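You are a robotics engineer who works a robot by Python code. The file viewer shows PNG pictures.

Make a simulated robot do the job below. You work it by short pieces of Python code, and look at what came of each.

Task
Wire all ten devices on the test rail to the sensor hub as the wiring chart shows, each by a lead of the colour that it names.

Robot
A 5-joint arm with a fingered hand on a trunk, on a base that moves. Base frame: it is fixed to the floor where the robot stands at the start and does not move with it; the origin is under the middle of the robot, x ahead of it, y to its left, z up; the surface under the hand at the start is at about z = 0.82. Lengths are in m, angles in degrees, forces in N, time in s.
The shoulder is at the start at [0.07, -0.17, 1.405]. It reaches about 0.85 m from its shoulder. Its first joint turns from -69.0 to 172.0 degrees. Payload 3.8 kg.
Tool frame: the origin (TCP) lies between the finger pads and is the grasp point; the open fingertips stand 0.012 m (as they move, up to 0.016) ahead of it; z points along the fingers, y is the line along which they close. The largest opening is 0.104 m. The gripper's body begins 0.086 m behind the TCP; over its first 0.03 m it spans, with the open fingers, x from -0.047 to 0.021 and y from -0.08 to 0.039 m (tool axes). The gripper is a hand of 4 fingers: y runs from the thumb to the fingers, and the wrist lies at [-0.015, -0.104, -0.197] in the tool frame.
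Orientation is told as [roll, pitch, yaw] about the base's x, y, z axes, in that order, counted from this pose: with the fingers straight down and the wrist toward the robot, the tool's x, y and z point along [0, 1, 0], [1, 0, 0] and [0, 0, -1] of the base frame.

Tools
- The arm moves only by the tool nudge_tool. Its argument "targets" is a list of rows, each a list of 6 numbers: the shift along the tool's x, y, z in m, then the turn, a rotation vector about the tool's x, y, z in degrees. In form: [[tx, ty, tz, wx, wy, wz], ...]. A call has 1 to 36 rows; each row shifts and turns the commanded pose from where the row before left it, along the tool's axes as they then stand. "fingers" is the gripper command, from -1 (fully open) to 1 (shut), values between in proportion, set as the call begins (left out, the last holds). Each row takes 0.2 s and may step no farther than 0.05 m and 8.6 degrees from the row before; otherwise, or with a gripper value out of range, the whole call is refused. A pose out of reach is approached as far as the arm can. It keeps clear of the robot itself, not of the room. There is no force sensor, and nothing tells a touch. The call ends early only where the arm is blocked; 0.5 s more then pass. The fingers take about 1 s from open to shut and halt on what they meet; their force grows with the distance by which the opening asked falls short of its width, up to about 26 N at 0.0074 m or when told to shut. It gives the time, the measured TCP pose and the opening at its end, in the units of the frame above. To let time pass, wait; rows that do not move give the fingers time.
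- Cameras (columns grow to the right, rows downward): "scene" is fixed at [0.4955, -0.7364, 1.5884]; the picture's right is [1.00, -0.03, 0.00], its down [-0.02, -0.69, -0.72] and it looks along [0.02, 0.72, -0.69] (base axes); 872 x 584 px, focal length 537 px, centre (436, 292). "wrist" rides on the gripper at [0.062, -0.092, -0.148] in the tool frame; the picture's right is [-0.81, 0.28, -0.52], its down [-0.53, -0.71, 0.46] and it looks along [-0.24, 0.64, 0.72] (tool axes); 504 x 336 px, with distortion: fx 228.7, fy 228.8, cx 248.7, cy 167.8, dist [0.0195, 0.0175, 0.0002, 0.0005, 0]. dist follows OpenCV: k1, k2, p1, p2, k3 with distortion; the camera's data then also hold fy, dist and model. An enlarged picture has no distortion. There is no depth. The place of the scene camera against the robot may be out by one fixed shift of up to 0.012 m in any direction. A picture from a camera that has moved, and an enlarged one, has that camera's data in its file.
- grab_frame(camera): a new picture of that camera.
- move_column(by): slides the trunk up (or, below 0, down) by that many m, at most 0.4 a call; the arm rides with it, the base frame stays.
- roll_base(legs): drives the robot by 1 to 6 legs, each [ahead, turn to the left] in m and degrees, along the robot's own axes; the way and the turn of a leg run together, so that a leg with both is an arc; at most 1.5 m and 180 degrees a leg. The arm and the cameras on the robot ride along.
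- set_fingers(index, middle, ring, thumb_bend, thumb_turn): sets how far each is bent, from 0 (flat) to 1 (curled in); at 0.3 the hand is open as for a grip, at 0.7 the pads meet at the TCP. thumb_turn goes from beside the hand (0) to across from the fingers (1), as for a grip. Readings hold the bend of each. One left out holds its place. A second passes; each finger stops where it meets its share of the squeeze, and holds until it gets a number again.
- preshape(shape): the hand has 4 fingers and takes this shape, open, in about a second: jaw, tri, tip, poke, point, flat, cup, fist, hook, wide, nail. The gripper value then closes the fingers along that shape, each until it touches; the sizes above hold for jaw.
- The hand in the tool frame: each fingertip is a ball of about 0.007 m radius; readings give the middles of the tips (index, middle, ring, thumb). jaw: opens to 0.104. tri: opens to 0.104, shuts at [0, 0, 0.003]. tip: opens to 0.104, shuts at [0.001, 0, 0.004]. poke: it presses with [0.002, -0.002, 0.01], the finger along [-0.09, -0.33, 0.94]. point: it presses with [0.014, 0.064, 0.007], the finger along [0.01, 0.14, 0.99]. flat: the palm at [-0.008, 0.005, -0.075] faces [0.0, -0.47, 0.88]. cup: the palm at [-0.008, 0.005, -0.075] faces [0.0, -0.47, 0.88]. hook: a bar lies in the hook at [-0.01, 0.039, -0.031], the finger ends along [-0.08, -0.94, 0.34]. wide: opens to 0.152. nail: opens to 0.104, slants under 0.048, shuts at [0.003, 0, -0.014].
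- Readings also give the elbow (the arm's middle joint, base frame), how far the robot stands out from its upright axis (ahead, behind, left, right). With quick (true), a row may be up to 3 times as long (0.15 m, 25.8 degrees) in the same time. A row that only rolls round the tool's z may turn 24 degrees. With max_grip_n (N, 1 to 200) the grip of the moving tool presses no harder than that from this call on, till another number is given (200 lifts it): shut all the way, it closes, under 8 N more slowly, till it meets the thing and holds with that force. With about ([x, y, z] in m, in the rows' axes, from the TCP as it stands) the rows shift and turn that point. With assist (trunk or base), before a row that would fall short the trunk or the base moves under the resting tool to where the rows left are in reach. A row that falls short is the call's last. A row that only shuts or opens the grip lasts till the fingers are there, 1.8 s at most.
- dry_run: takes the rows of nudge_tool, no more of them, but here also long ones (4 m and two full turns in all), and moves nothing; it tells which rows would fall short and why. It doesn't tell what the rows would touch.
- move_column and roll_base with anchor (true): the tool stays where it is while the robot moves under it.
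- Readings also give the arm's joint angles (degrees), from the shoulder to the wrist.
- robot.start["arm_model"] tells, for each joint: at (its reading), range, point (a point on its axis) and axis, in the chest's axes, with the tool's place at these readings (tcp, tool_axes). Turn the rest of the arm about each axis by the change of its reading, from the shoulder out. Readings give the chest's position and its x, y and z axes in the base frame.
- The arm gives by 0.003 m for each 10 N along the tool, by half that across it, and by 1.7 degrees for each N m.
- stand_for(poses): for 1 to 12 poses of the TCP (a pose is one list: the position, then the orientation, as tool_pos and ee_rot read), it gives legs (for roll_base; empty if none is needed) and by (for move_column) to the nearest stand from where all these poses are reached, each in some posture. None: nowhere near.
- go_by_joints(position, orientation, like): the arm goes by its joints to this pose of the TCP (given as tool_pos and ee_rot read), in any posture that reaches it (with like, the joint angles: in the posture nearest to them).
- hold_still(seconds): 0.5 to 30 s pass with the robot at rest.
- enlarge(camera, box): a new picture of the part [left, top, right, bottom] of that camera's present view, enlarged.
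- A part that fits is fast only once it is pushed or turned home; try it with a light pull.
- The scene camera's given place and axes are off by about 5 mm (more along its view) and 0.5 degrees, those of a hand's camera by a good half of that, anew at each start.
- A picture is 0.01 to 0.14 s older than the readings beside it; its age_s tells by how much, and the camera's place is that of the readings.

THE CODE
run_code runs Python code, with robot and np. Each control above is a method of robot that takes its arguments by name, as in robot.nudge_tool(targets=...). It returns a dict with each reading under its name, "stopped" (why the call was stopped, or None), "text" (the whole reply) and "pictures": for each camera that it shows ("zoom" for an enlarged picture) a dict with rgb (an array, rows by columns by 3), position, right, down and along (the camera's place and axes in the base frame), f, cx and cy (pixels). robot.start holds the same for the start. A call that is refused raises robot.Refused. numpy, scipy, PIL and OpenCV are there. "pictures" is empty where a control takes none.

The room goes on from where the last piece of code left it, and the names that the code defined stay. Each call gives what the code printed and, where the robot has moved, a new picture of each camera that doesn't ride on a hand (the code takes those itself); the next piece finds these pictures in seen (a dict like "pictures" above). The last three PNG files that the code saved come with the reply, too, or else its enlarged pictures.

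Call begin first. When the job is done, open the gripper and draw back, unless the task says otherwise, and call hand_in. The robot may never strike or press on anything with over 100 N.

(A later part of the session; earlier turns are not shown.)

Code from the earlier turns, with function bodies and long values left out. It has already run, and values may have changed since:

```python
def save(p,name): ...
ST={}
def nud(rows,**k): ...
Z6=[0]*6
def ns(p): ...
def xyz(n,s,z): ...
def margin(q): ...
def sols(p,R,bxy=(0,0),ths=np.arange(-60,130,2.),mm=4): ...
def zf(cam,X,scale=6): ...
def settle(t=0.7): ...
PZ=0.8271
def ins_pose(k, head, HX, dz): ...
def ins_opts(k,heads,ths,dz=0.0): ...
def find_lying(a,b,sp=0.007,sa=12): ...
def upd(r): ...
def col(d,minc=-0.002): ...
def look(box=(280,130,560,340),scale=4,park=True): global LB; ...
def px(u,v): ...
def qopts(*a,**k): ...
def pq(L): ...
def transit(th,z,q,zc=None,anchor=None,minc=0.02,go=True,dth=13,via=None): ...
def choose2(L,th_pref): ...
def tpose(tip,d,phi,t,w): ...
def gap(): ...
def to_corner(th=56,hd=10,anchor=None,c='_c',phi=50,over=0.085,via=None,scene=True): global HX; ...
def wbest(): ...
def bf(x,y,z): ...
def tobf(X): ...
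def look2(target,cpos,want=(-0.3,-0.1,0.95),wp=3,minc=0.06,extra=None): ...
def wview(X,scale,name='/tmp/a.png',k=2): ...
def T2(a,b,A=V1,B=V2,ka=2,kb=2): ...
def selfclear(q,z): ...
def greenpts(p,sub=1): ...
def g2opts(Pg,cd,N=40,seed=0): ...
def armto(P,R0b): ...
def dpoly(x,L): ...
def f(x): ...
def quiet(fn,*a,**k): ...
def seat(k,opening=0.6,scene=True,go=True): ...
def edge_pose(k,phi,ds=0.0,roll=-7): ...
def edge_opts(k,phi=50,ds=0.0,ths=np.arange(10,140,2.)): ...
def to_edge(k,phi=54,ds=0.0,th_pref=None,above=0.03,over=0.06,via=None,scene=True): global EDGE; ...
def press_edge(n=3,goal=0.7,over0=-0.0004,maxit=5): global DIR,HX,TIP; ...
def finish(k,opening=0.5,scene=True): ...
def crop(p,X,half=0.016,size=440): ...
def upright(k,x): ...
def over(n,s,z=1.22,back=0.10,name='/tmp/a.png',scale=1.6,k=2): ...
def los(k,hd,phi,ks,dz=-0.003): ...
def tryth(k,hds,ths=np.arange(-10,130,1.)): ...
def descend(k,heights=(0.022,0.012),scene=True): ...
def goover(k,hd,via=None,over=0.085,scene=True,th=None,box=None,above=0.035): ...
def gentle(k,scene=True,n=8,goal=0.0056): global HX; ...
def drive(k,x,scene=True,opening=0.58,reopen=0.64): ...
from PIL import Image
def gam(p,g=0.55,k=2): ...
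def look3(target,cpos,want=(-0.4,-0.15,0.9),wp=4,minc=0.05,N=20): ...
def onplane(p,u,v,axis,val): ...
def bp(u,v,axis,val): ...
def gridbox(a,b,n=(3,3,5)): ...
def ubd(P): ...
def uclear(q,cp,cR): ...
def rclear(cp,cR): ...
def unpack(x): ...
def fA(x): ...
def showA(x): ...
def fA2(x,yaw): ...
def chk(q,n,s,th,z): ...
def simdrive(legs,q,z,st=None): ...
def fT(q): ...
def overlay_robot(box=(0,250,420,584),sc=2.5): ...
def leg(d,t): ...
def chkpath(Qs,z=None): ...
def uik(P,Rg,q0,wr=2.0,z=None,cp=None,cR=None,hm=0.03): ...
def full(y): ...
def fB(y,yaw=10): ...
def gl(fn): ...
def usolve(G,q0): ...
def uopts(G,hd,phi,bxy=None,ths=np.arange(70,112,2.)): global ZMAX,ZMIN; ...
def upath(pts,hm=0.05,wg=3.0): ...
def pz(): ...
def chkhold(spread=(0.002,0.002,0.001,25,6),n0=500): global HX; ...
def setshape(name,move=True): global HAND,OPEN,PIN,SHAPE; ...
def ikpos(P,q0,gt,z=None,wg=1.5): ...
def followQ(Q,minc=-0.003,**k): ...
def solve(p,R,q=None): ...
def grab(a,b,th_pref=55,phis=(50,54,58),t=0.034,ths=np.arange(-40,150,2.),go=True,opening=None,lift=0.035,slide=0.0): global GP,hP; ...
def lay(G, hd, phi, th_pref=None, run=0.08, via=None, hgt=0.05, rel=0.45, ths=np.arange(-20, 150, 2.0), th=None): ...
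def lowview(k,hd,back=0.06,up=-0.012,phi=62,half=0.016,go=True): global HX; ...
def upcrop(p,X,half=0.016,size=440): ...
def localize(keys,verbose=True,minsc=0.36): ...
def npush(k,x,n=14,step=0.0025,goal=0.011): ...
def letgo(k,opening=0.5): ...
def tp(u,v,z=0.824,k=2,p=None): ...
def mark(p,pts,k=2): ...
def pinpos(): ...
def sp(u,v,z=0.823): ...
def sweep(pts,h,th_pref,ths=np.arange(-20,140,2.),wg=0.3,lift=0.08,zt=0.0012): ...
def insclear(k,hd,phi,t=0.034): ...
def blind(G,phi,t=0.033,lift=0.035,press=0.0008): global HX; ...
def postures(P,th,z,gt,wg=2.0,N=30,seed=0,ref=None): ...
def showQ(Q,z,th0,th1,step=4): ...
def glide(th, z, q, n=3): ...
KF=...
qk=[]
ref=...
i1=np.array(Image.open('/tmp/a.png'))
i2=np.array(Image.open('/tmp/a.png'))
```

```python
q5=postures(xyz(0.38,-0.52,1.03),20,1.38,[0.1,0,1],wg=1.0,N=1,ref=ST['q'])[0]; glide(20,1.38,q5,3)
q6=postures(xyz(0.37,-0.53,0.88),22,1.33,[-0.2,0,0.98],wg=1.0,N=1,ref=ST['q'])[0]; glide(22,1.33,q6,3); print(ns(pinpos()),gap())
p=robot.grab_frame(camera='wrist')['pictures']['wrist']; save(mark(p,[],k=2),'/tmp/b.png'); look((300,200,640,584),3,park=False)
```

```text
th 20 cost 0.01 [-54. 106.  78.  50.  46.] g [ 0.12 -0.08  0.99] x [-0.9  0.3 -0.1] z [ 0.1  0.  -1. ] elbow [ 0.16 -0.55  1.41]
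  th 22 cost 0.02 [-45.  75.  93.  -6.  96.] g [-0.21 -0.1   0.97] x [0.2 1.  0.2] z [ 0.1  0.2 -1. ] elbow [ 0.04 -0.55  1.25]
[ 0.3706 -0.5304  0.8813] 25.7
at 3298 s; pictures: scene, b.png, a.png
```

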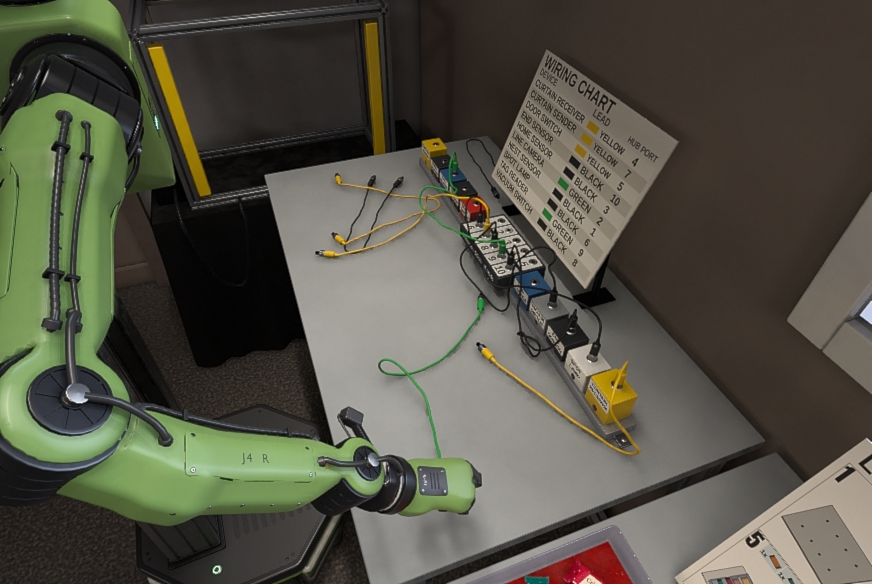

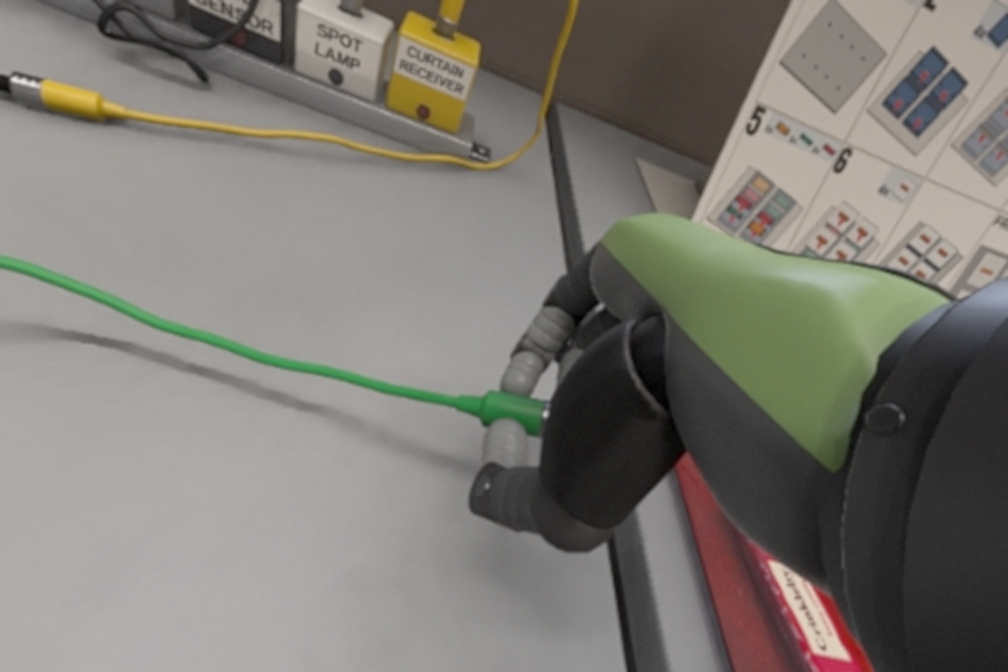

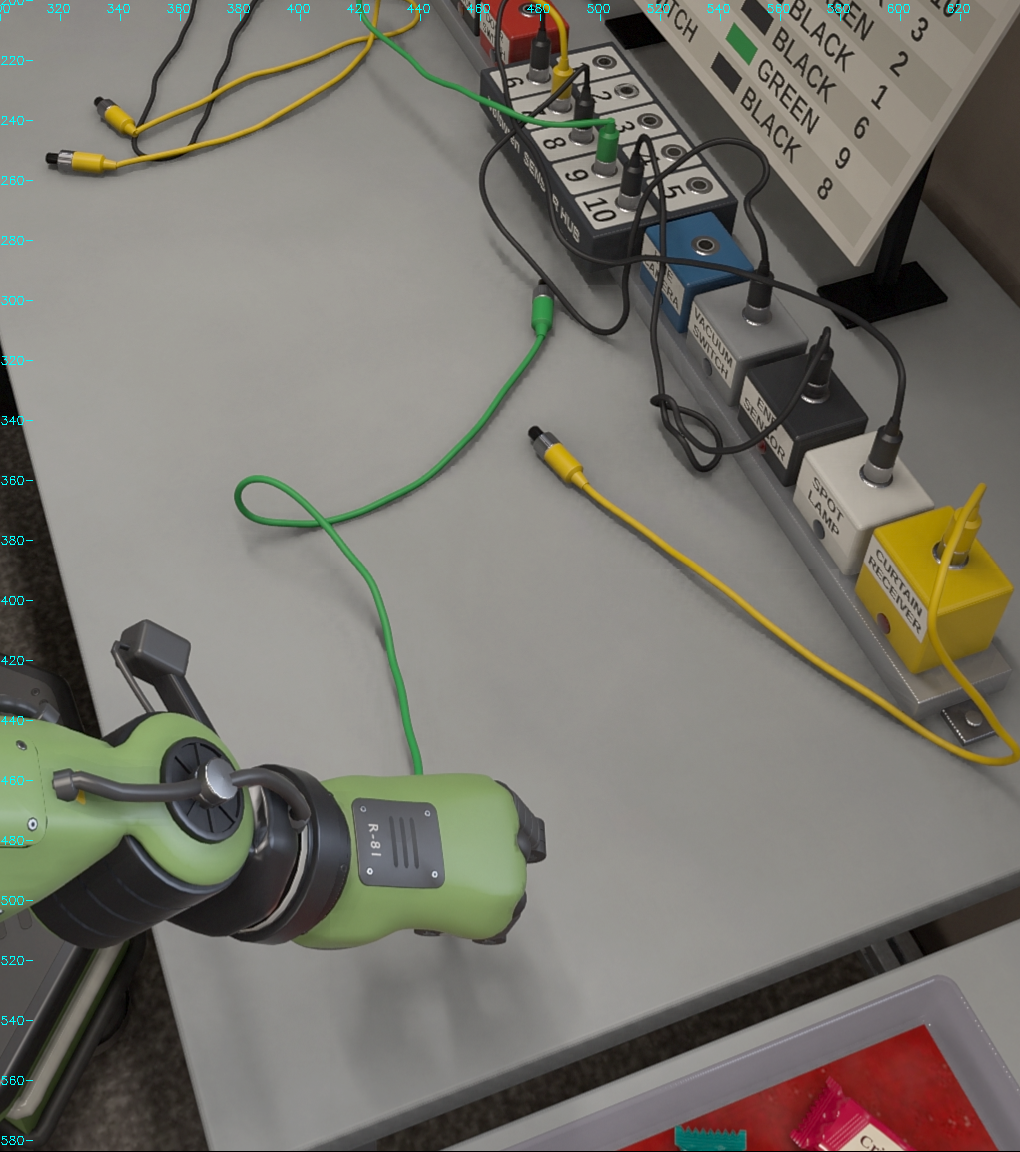

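```python
G=xyz(0.48,-0.45,PZ)
for hd in(-20,0,15):
    for phi in(-100,-90): L=qopts(G,hd,phi,np.arange(0,70,3.)); print(hd,phi); pq(L[::2])
```

```text
-20 -100
  th 33 z 1.182 [-57. 107.  73.  45.  81.] m 9 g 2.1
  th 39 z 1.217 [-59.  98.  69.  46.  78.] m 6 g 2.5
  th 45 z 1.245 [-61.  90.  64.  47.  74.] m 5 g 2.7
  th 51 z 1.266 [-61.  83.  59.  50.  72.] m 4 g 2.9
  th 57 z 1.281 [-61.  75.  53.  53.  70.] m 4 g 3.2
  th 63 z 1.292 [-61.  68.  45.  58.  68.] m 5 g 3.4
  th 69 z 1.298 [-60.  62.  36.  63.  67.] m 6 g 3.9
-20 -90
  th 30 z 1.193 [-55. 108.  82.  31.  75.] m 11 g 2.1
  th 36 z 1.231 [-57.  99.  78.  31.  70.] m 8 g 2.4
  th 42 z 1.262 [-59.  90.  73.  32.  67.] m 7 g 2.6
  th 48 z 1.288 [-59.  82.  68.  35.  64.] m 6 g 2.8
  th 54 z 1.310 [-59.  75.  61.  38.  61.] m 6 g 2.9
  th 60 z 1.327 [-58.  67.  54.  42.  59.] m 7 g 3.1
  th 66 z 1.341 [-57.  60.  45.  47.  57.] m 9 g 3.4
0 -100
  th 36 z 1.172 [-62. 109.  64.  61.  67.] m 4 g 2.2
0 -90
  th 33 z 1.188 [-59. 109.  73.  47.  60.] m 7 g 2.1
  th 39 z 1.222 [-61. 101.  69.  47.  57.] m 4 g 2.4
15 -100
15 -90
  th 33 z 1.171 [-62. 114.  68.  58.  50.] m 4 g 2.0
at 3298 s; pictures: none, as the robot has not moved
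```

```python
L=qopts(G,-12,-92,np.arange(28,40,1.)); opt=choose2(L,33); pq([opt])
transit(opt[0],opt[1],opt[2],opt[1]+0.07,minc=0.01) if False else None
col(0.05); glide(opt[0],opt[1]+0.06,opt[2],6); print(ns(pinpos()),gap())
p=robot.grab_frame(camera='wrist')['pictures']['wrist']; save(mark(p,[],k=2),'/tmp/b.png'); look((300,200,640,584),3,park=False)
```

```text
th 35 z 1.210 [-58. 103.  74.  40.  68.] m 7 g 2.3
[ 0.481  -0.449   0.8858] 26.4
at 3317 s; pictures: scene, b.png, a.png
```

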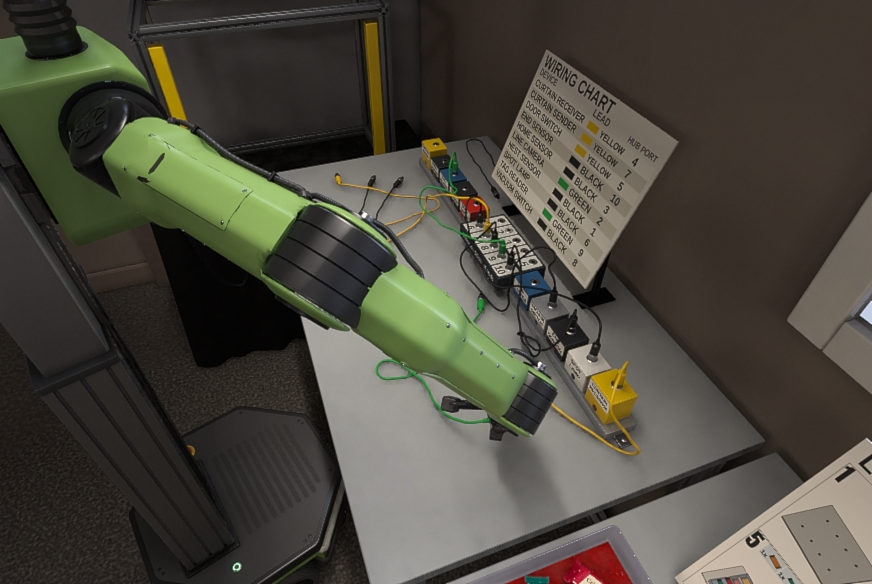

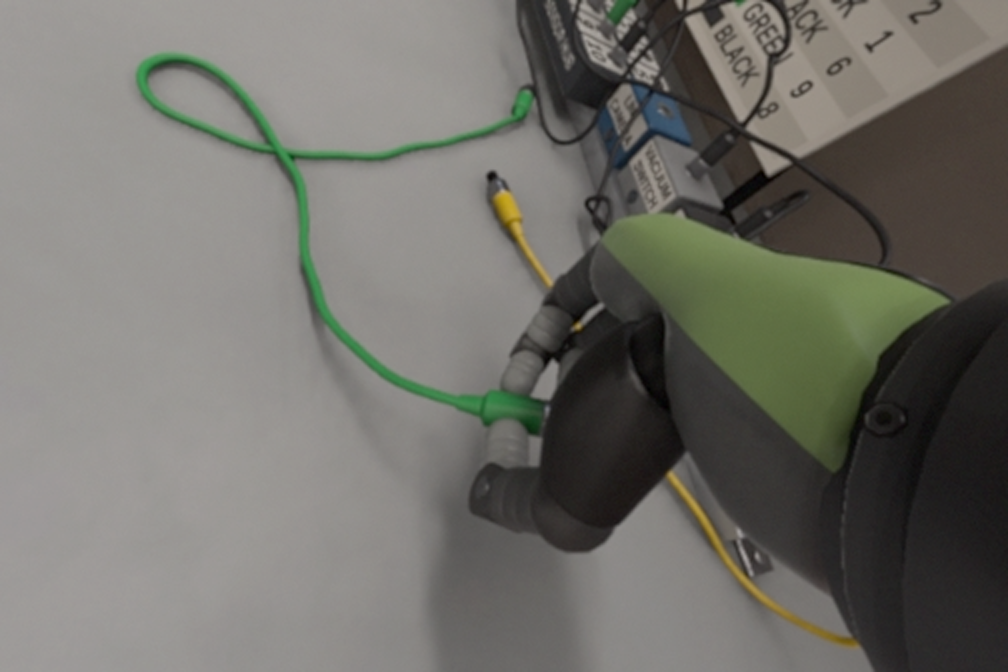

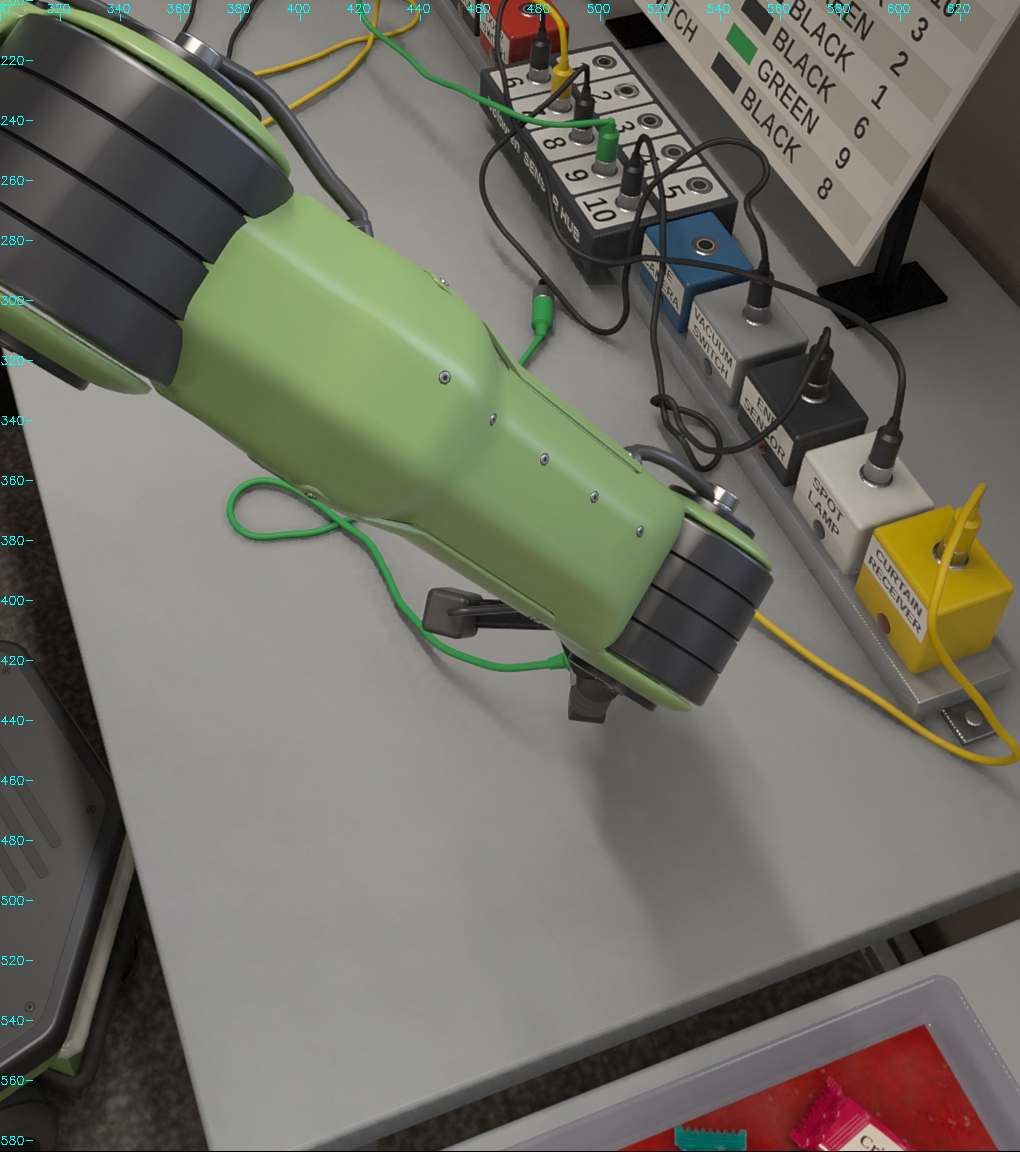

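```python
col(PZ+0.003-pinpos()[2]); nud([Z6]*3,fingers=0.45); col(0.02); col(0.08); look((290,130,650,480),3)
```

```text
at 3330 s; pictures: scene, a.png
```

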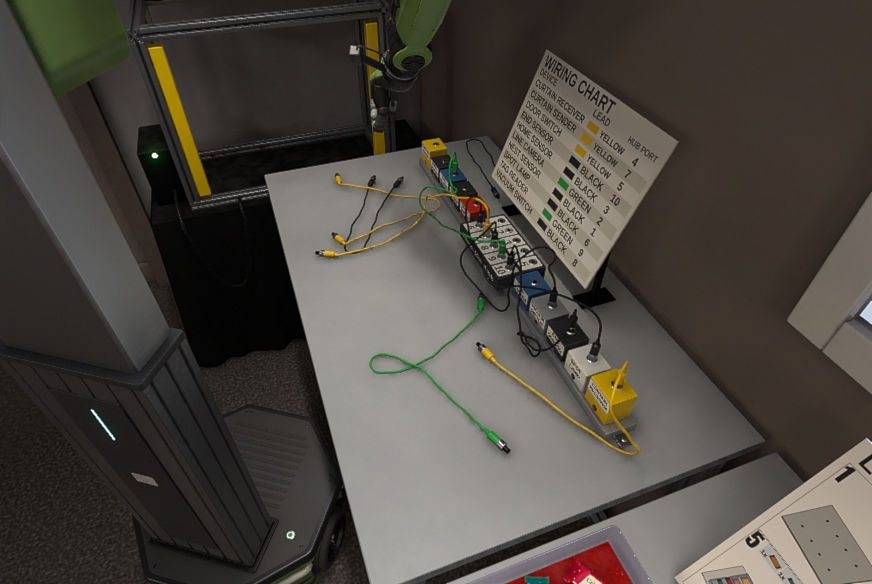

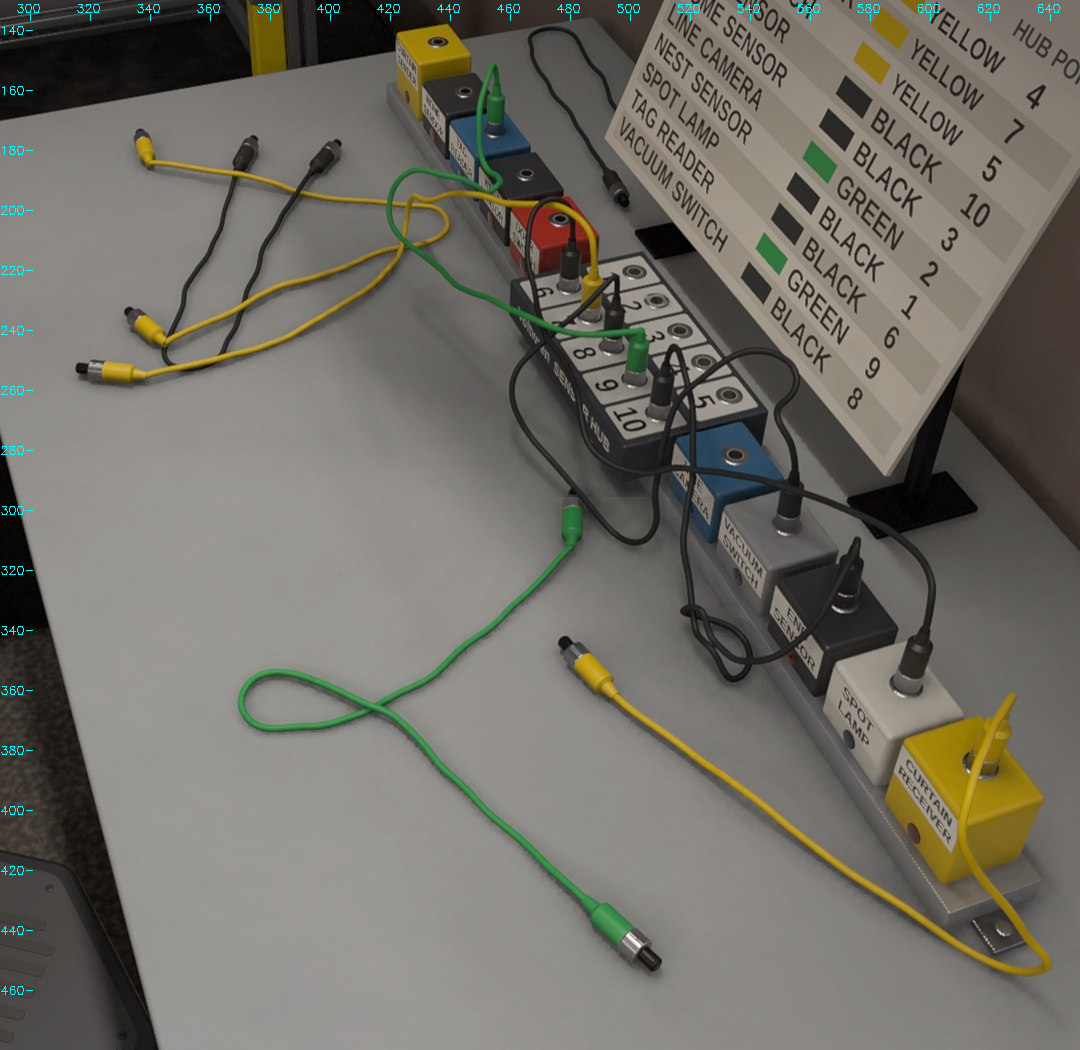

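```python
p=over(0.58,0.15,z=1.25,back=0.12,scale=1.3,k=3,name='/tmp/b.png'); pv=p
p2=zf('wrist',xyz(0.38,0.14,PZ),3.0); save(mark(p2,[],k=2),'/tmp/a.png')
```

```text
look (np.float64(0.023682365196938907), array([  22.4496,   25.8154,  100.7074, -106.6136,  -23.3509]), np.float64(0.12294016325993819)) tool [ 0.486 -0.4    1.124] cam [ 0.444 -0.268  1.246]
at 3335 s; pictures: scene, b.png, a.png
```

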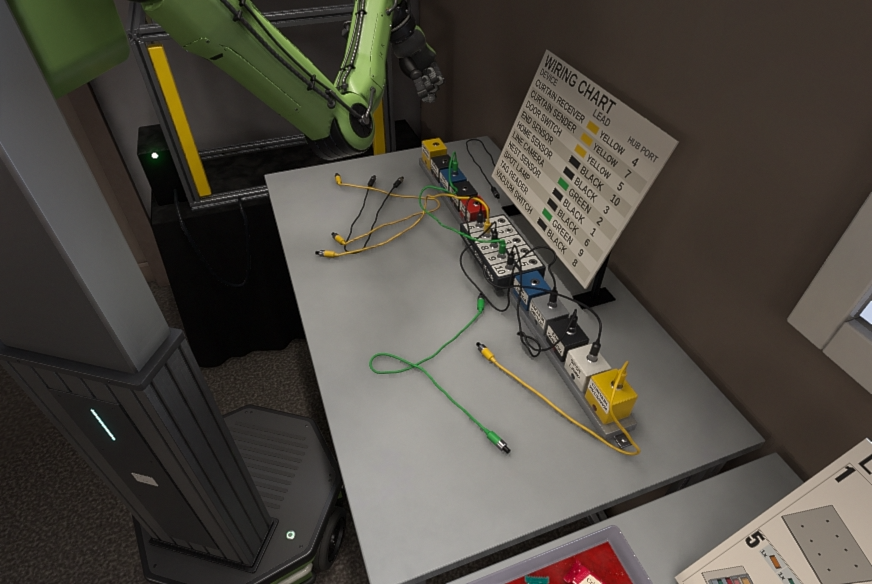

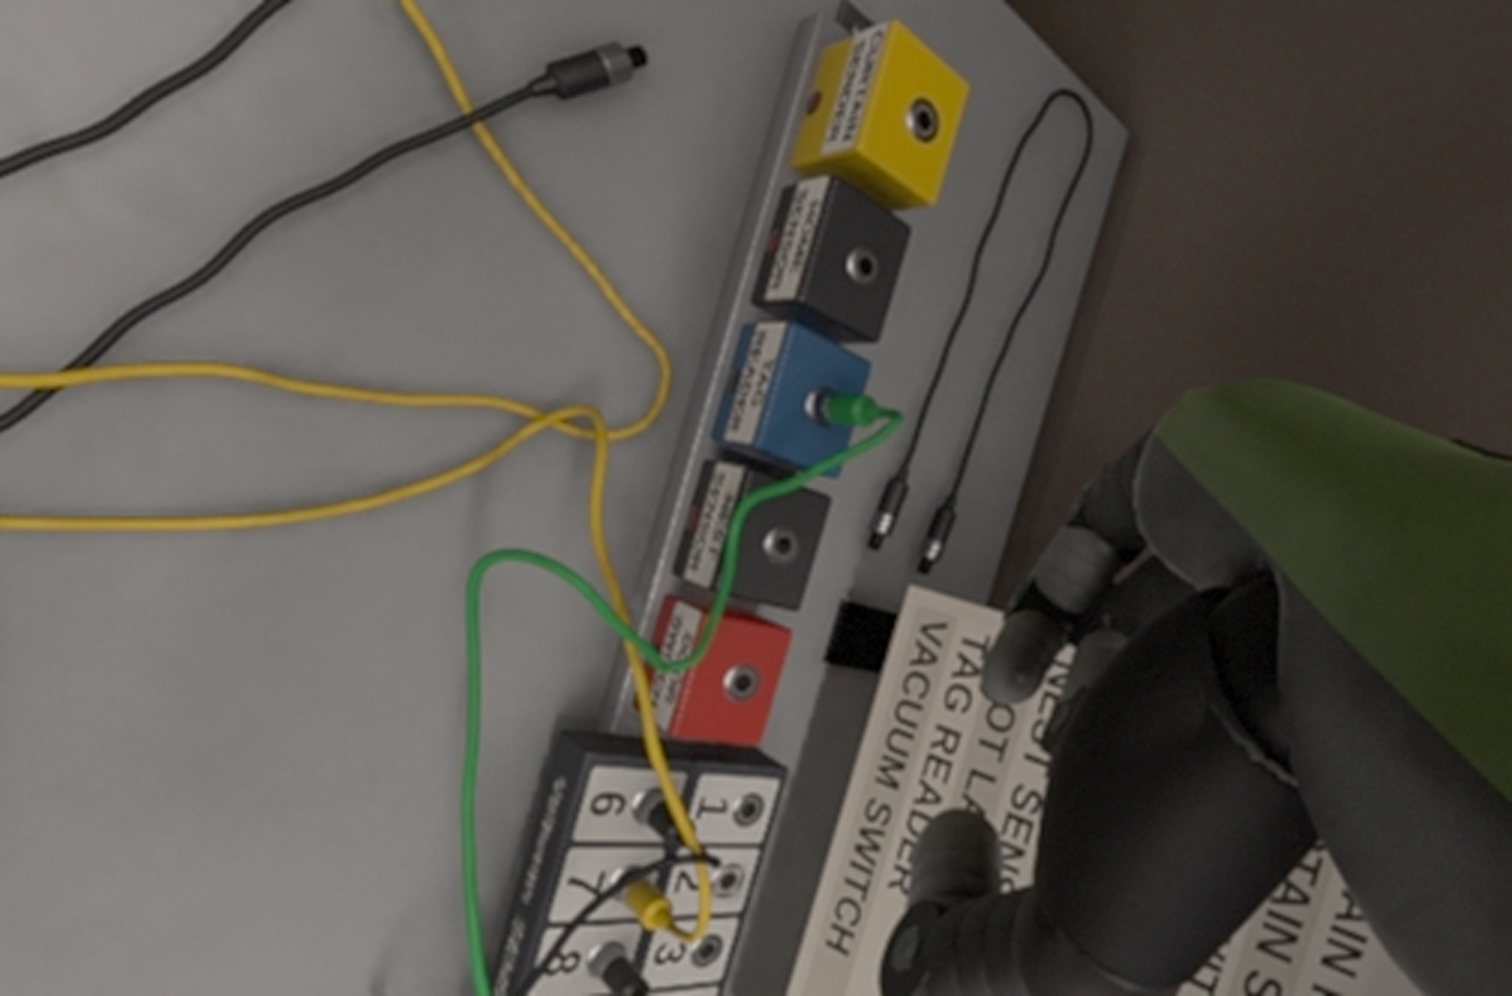

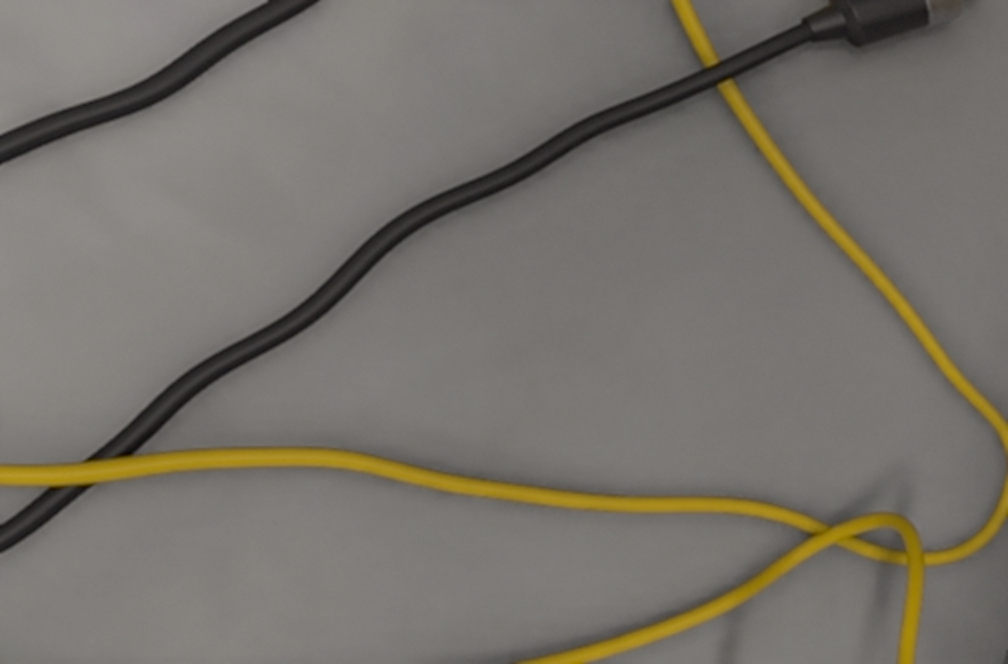

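```python
look((290,130,650,480),3)
o=grab(px(80,368),px(136,375),th_pref=82,phis=(55,58),t=0.033,ths=np.arange(70,115,1.))
for G in[(0.31,-0.08),(0.33,-0.12)]:
    for hd in(170,185):
        L=qopts(xyz(*G,PZ),hd,65,np.arange(30,110,2.)); print(G,hd); pq(L[::3])
```

```text
plug [0.3323 0.0937 0.8271] head 168.3 [2.06]
phi 55
  th 80 z 1.211 [-55.  79. 129. -12. 102.] m 11 g 2.2
 pick offset [  0.   -0.7 -18.4] head 167.7 [1.3]
 pick offset [ 0.4 -0.8 -6.4] head 168.0 [1.57]
HX [32.7  2.5 -1.  67.6 -4.1] [1.74] open 0.0066 [  2.2   9.5 -11.7   3.6 -14.9 -14.3]
w 0.2 gap 24.4
  hold [32.8  2.  -1.2 67.8 -3.5] [1.74] w -0.2 gap 24.8 [  2.2   9.5 -11.7   3.4 -15.3 -13.4]
(0.31, -0.08) 170
  th 50 z 1.180 [-58. 103. 136. -10.  92.] m 7 g 2.3
(0.31, -0.08) 185
  th 50 z 1.172 [-57. 113. 132.   2.  89.] m 8 g 2.1
(0.33, -0.12) 170
  th 44 z 1.179 [-56. 108. 130.  -0.  93.] m 9 g 2.2
  th 50 z 1.219 [-61.  98. 126.  -0.  86.] m 4 g 2.4
(0.33, -0.12) 185
  th 46 z 1.182 [-58. 114. 125.  10.  86.] m 7 g 2.1
at 3356 s; pictures: scene, a.png
```

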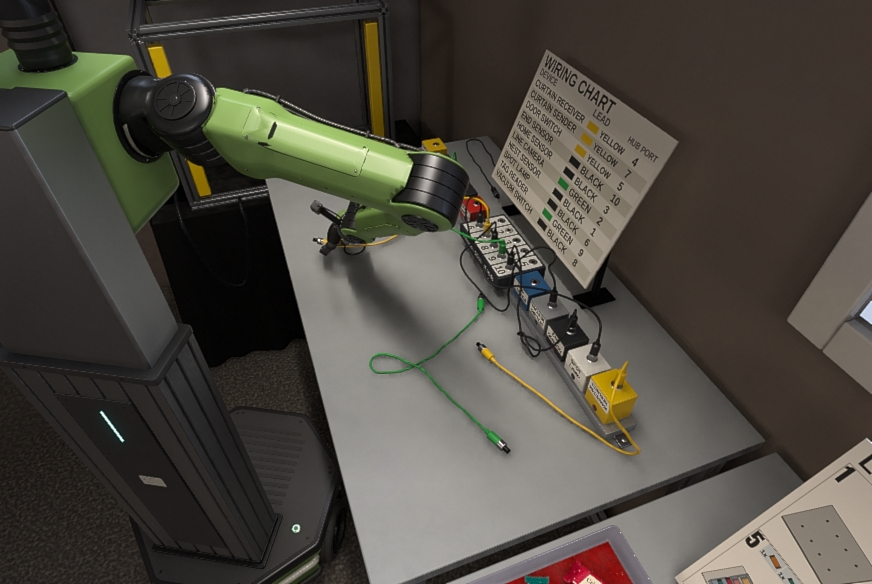

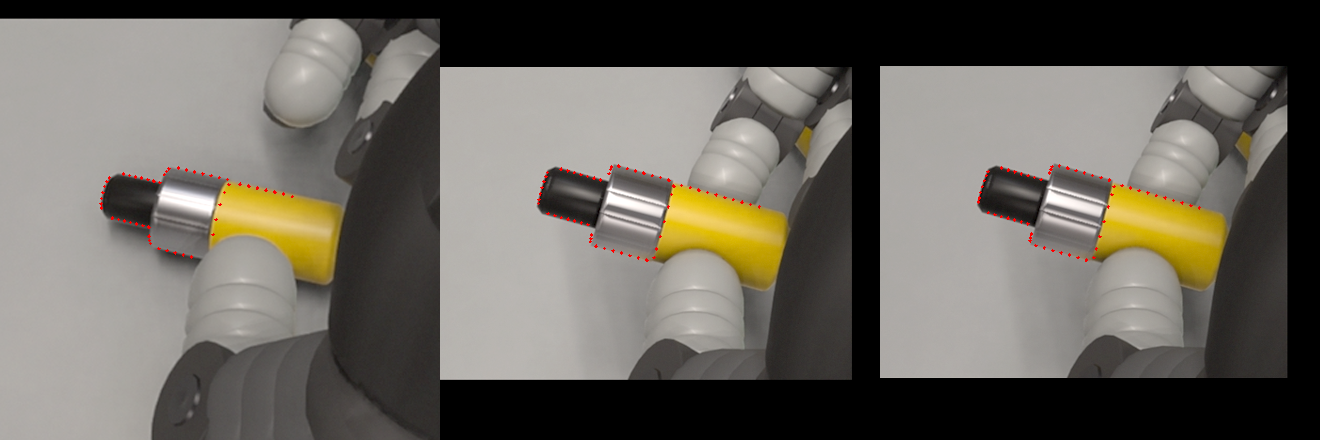

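```python
col(0.02); upd(robot.roll_base(legs=[[0,-36]])); settle(0.5); print(ns(pinpos()),gap()); p=robot.grab_frame(camera='wrist')['pictures']['wrist']; save(mark(p,[],k=2),'/tmp/b.png'); look((290,130,650,480),3,park=False)
```

```text
[ 0.3528 -0.1414  0.8818] 24.3
at 3360 s; pictures: scene, b.png, a.png
```

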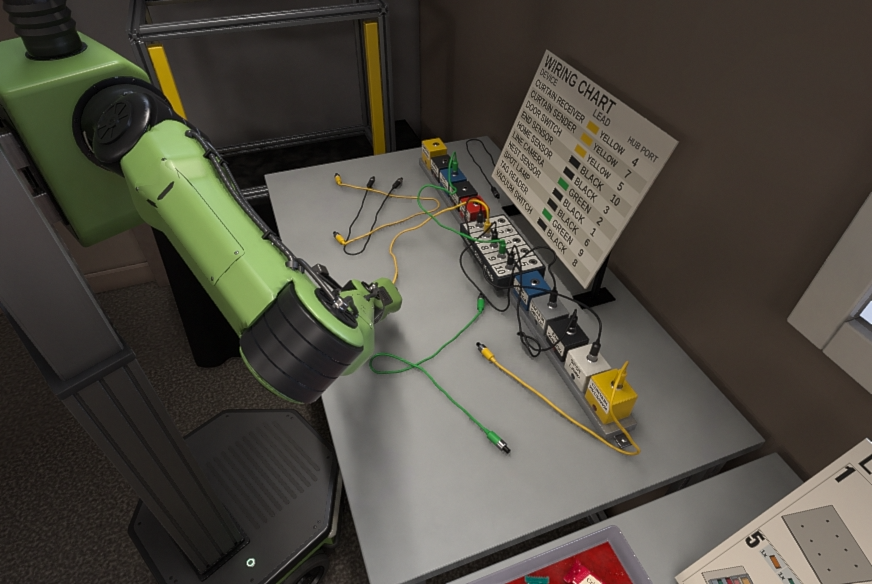

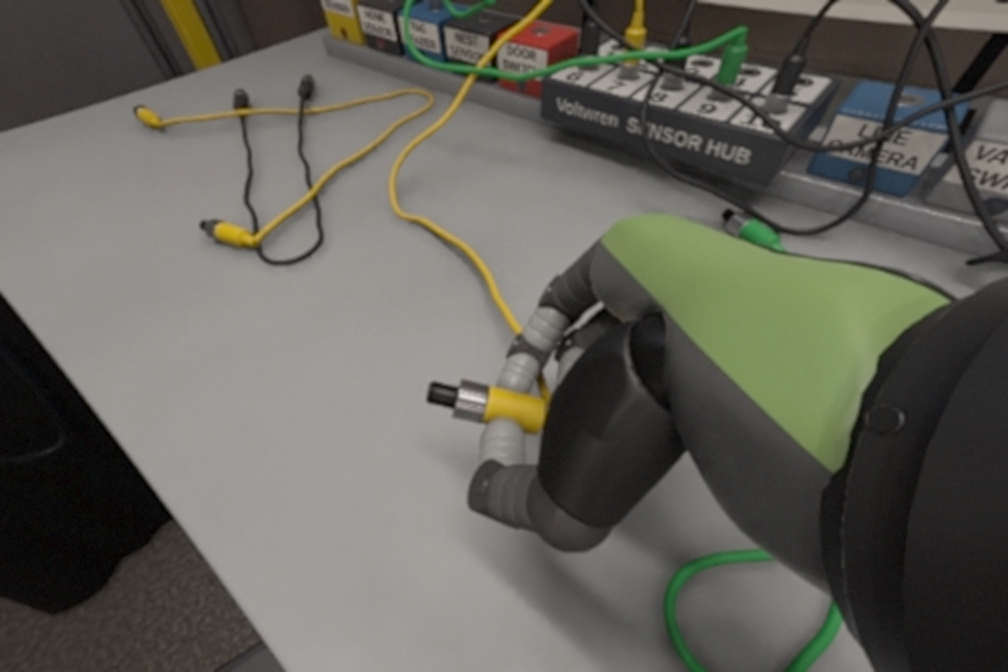

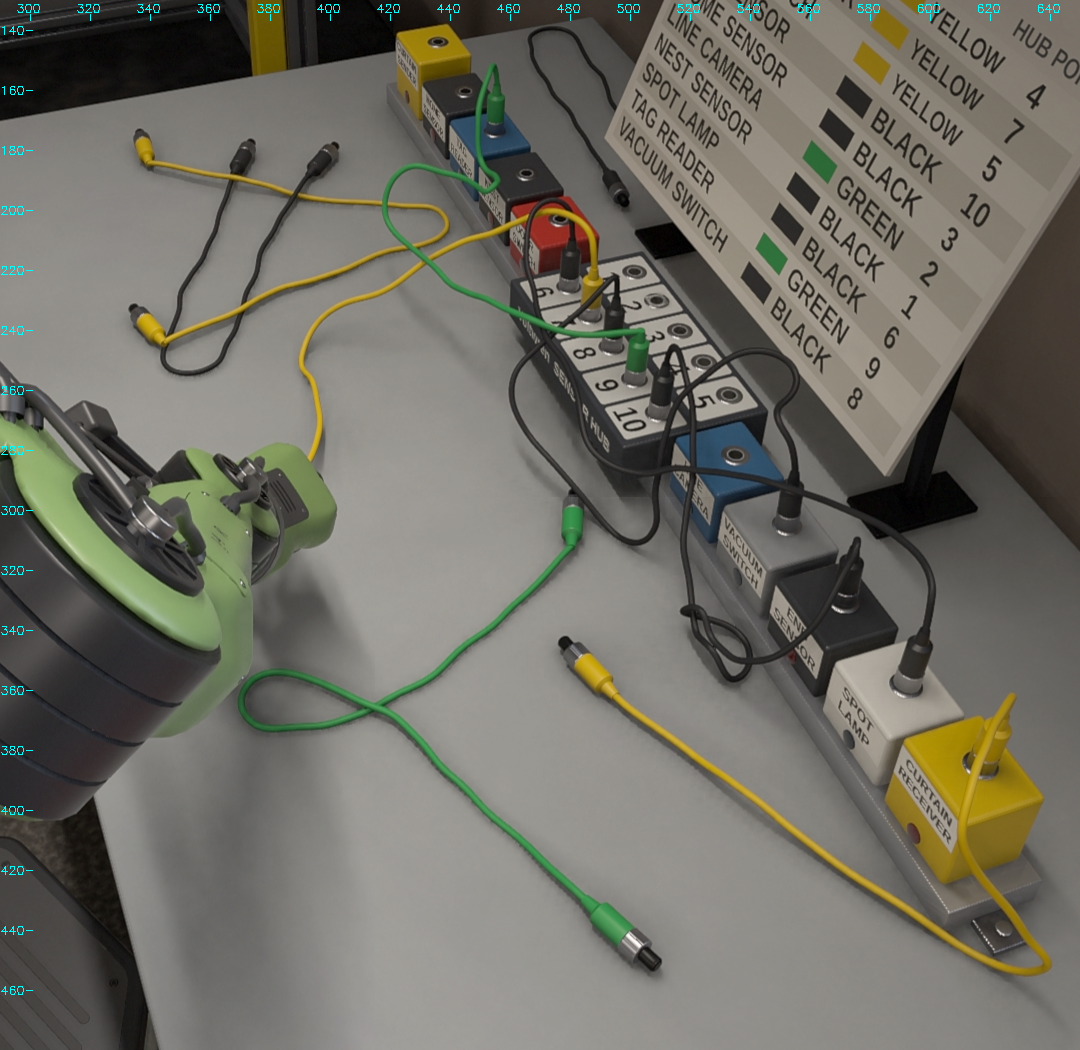

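```python
col(PZ+0.003-pinpos()[2]); nud([Z6]*3,fingers=0.45); col(0.02); col(0.08); look((290,130,650,480),3)
G,h,o=find_lying(px(133,308),px(158,335)); save(o[0],'/tmp/b.png')
for phi in(55,60,65): L=qopts(G,h,phi,np.arange(40,140,2.)); print(phi); pq(L[::3])
HX=np.array([0.033,0.001,-0.001,66,-3.])
for hd in(-20,-10,0,10,20):
    L=ins_opts('DS',[hd],np.arange(40,140,3.))
    print(hd,[(int(o['th']),float(round(o['z'],2)),int(margin(o['q'])),float(round(o['g'],1)),round(o['c']*1000)) for o in L])
```

```text
plug [0.3665 0.1368 0.8271] head 121.9 [2.24]
55
  th 76 z 1.321 [-29.  16. 115. -40.  71.] m 28 g 0.2
60
  th 72 z 1.334 [-24.  10. 113. -45.  58.] m 30 g 0.4
  th 78 z 1.230 [-29.  25. 135. -64.  77.] m 8 g 1.6
65
  th 46 z 1.361 [-12. -17.  98. -47.  13.] m 5 g 3.0
  th 52 z 1.368 [-13. -12.  99. -46.  22.] m 11 g 1.5
  th 78 z 1.211 [-25.  23. 139. -75.  73.] m 4 g 6.0
-20 []
-10 [(58, 1.28, 40, 1.0, 11), (61, 1.24, 46, 1.7, 11), (64, 1.22, 41, 2.3, 11), (67, 1.2, 37, 2.7, 11)]
0 []
10 []
20 [(73, 1.2, 46, 1.0, -7), (76, 1.27, 47, 1.0, -7), (79, 1.34, 49, 1.2, -7), (82, 1.39, 51, 1.4, -7)]
at 3372 s; pictures: scene, a.png, b.png
```

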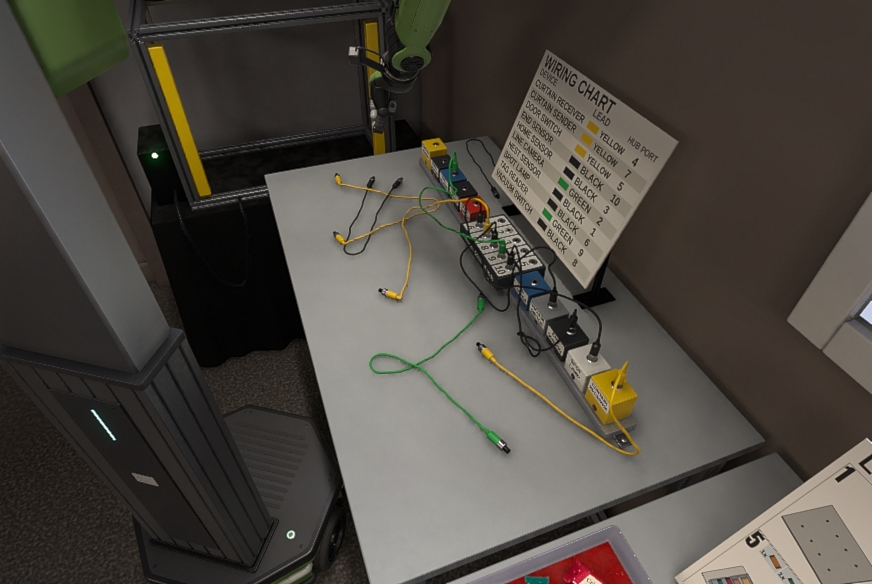

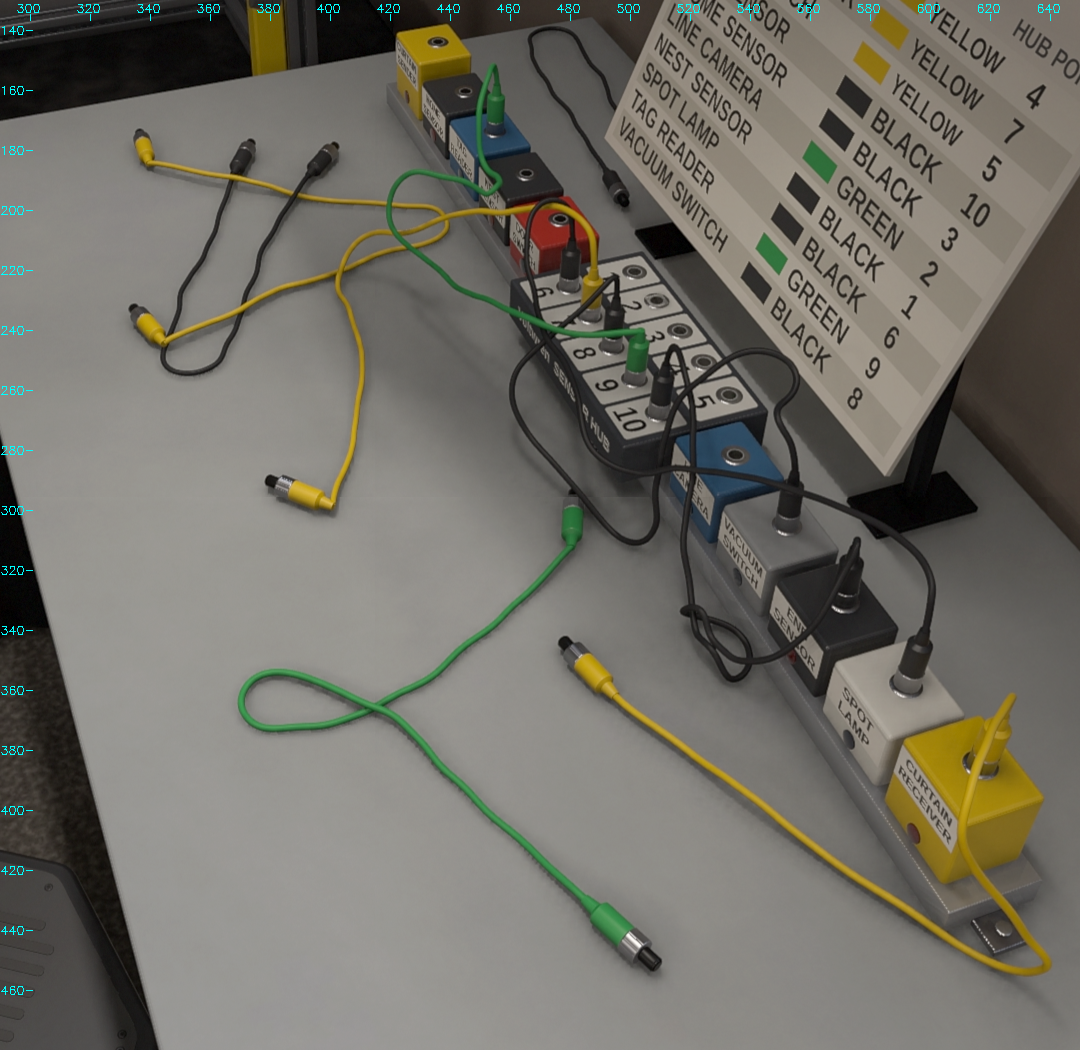

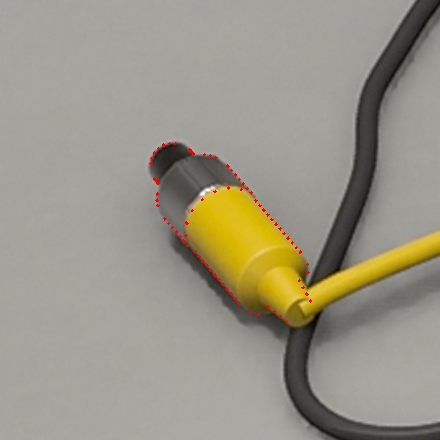

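```python
GY,hY=G,h
Gb,hb,_=find_lying(px(335,147),px(312,172)); Ga,ha,_=find_lying(px(251,142),px(236,172)); Gy2,hy2,_=find_lying(px(139,131),px(148,158))
def summ(L,z0=1.19,z1=1.41):
    L=[l for l in L if z0<l[1]<z1 and 0.9<l[3]<5]
    if not L: return '-'
    b=max(L,key=lambda l:min(margin(l[2]),20)+min(l[3],1.5)*5); return '%d:th%d m%d g%.1f'%(len(L),b[0],margin(b[2]),b[3])
def insq(k,hd,phi,bxy,ths=np.arange(20,150,3.)):
    p,R=ins_pose(k,hd,np.array([0.033,0.001,-0.001,phi,0]),0); return sols(p,R,bxy,ths=ths,mm=6)
for b in[(-0.02,-0.058),(-0.10,-0.058),(-0.02,0.05),(-0.10,0.05),(-0.02,-0.16),(-0.10,-0.16)]:
    bxy=xyz(*b,0)[:2]; ths=np.arange(20,150,3.)
    print(b,'Y3a',summ(qopts(GY,hY,56,ths,bxy=bxy)),'| K4b',summ(qopts(Gb,hb,56,ths,bxy=bxy)),'| K4a',summ(qopts(Ga,ha,56,ths,bxy=bxy)),'| Y3b',summ(qopts(Gy2,hy2,56,ths,bxy=bxy)),'| DS',summ(insq('DS',-10,66,bxy)),'| NS',summ(insq('NS',-5,66,bxy)))
```

```text
plug [0.5558 0.3158 0.8271] head 64.5 [2.09]
plug [0.4927 0.3422 0.8271] head 76.4 [2.03]
plug [0.4182 0.3871 0.8271] head 104.7 [1.73]
(-0.02, -0.058) Y3a 1:th80 m4 g1.2 | K4b 7:th110 m21 g2.0 | K4a 6:th113 m22 g2.2 | Y3b 7:th110 m27 g3.1 | DS 4:th62 m45 g2.2 | NS 5:th68 m48 g2.0
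(-0.1, -0.058) Y3a - | K4b 7:th104 m30 g1.7 | K4a 9:th104 m26 g1.8 | Y3b 3:th101 m42 g3.2 | DS 4:th74 m61 g1.8 | NS 3:th80 m67 g1.5
(-0.02, 0.05) Y3a - | K4b 5:th101 m19 g2.4 | K4a 10:th104 m19 g2.7 | Y3b - | DS - | NS -
(-0.1, 0.05) Y3a 3:th71 m19 g1.1 | K4b 9:th92 m26 g1.8 | K4a 8:th95 m28 g2.5 | Y3b 1:th89 m30 g4.8 | DS - | NS -
(-0.02, -0.16) Y3a 3:th59 m10 g1.0 | K4b 6:th119 m22 g1.8 | K4a 7:th119 m23 g1.7 | Y3b 9:th116 m32 g2.2 | DS - | NS -
(-0.1, -0.16) Y3a 6:th92 m36 g1.5 | K4b 5:th116 m32 g1.8 | K4a 7:th116 m35 g1.9 | Y3b 5:th110 m46 g2.4 | DS - | NS 12:th62 m32 g4.9
at 3372 s; pictures: 5866_zoom.png, 5867_zoom.png, 5868_zoom.png
```

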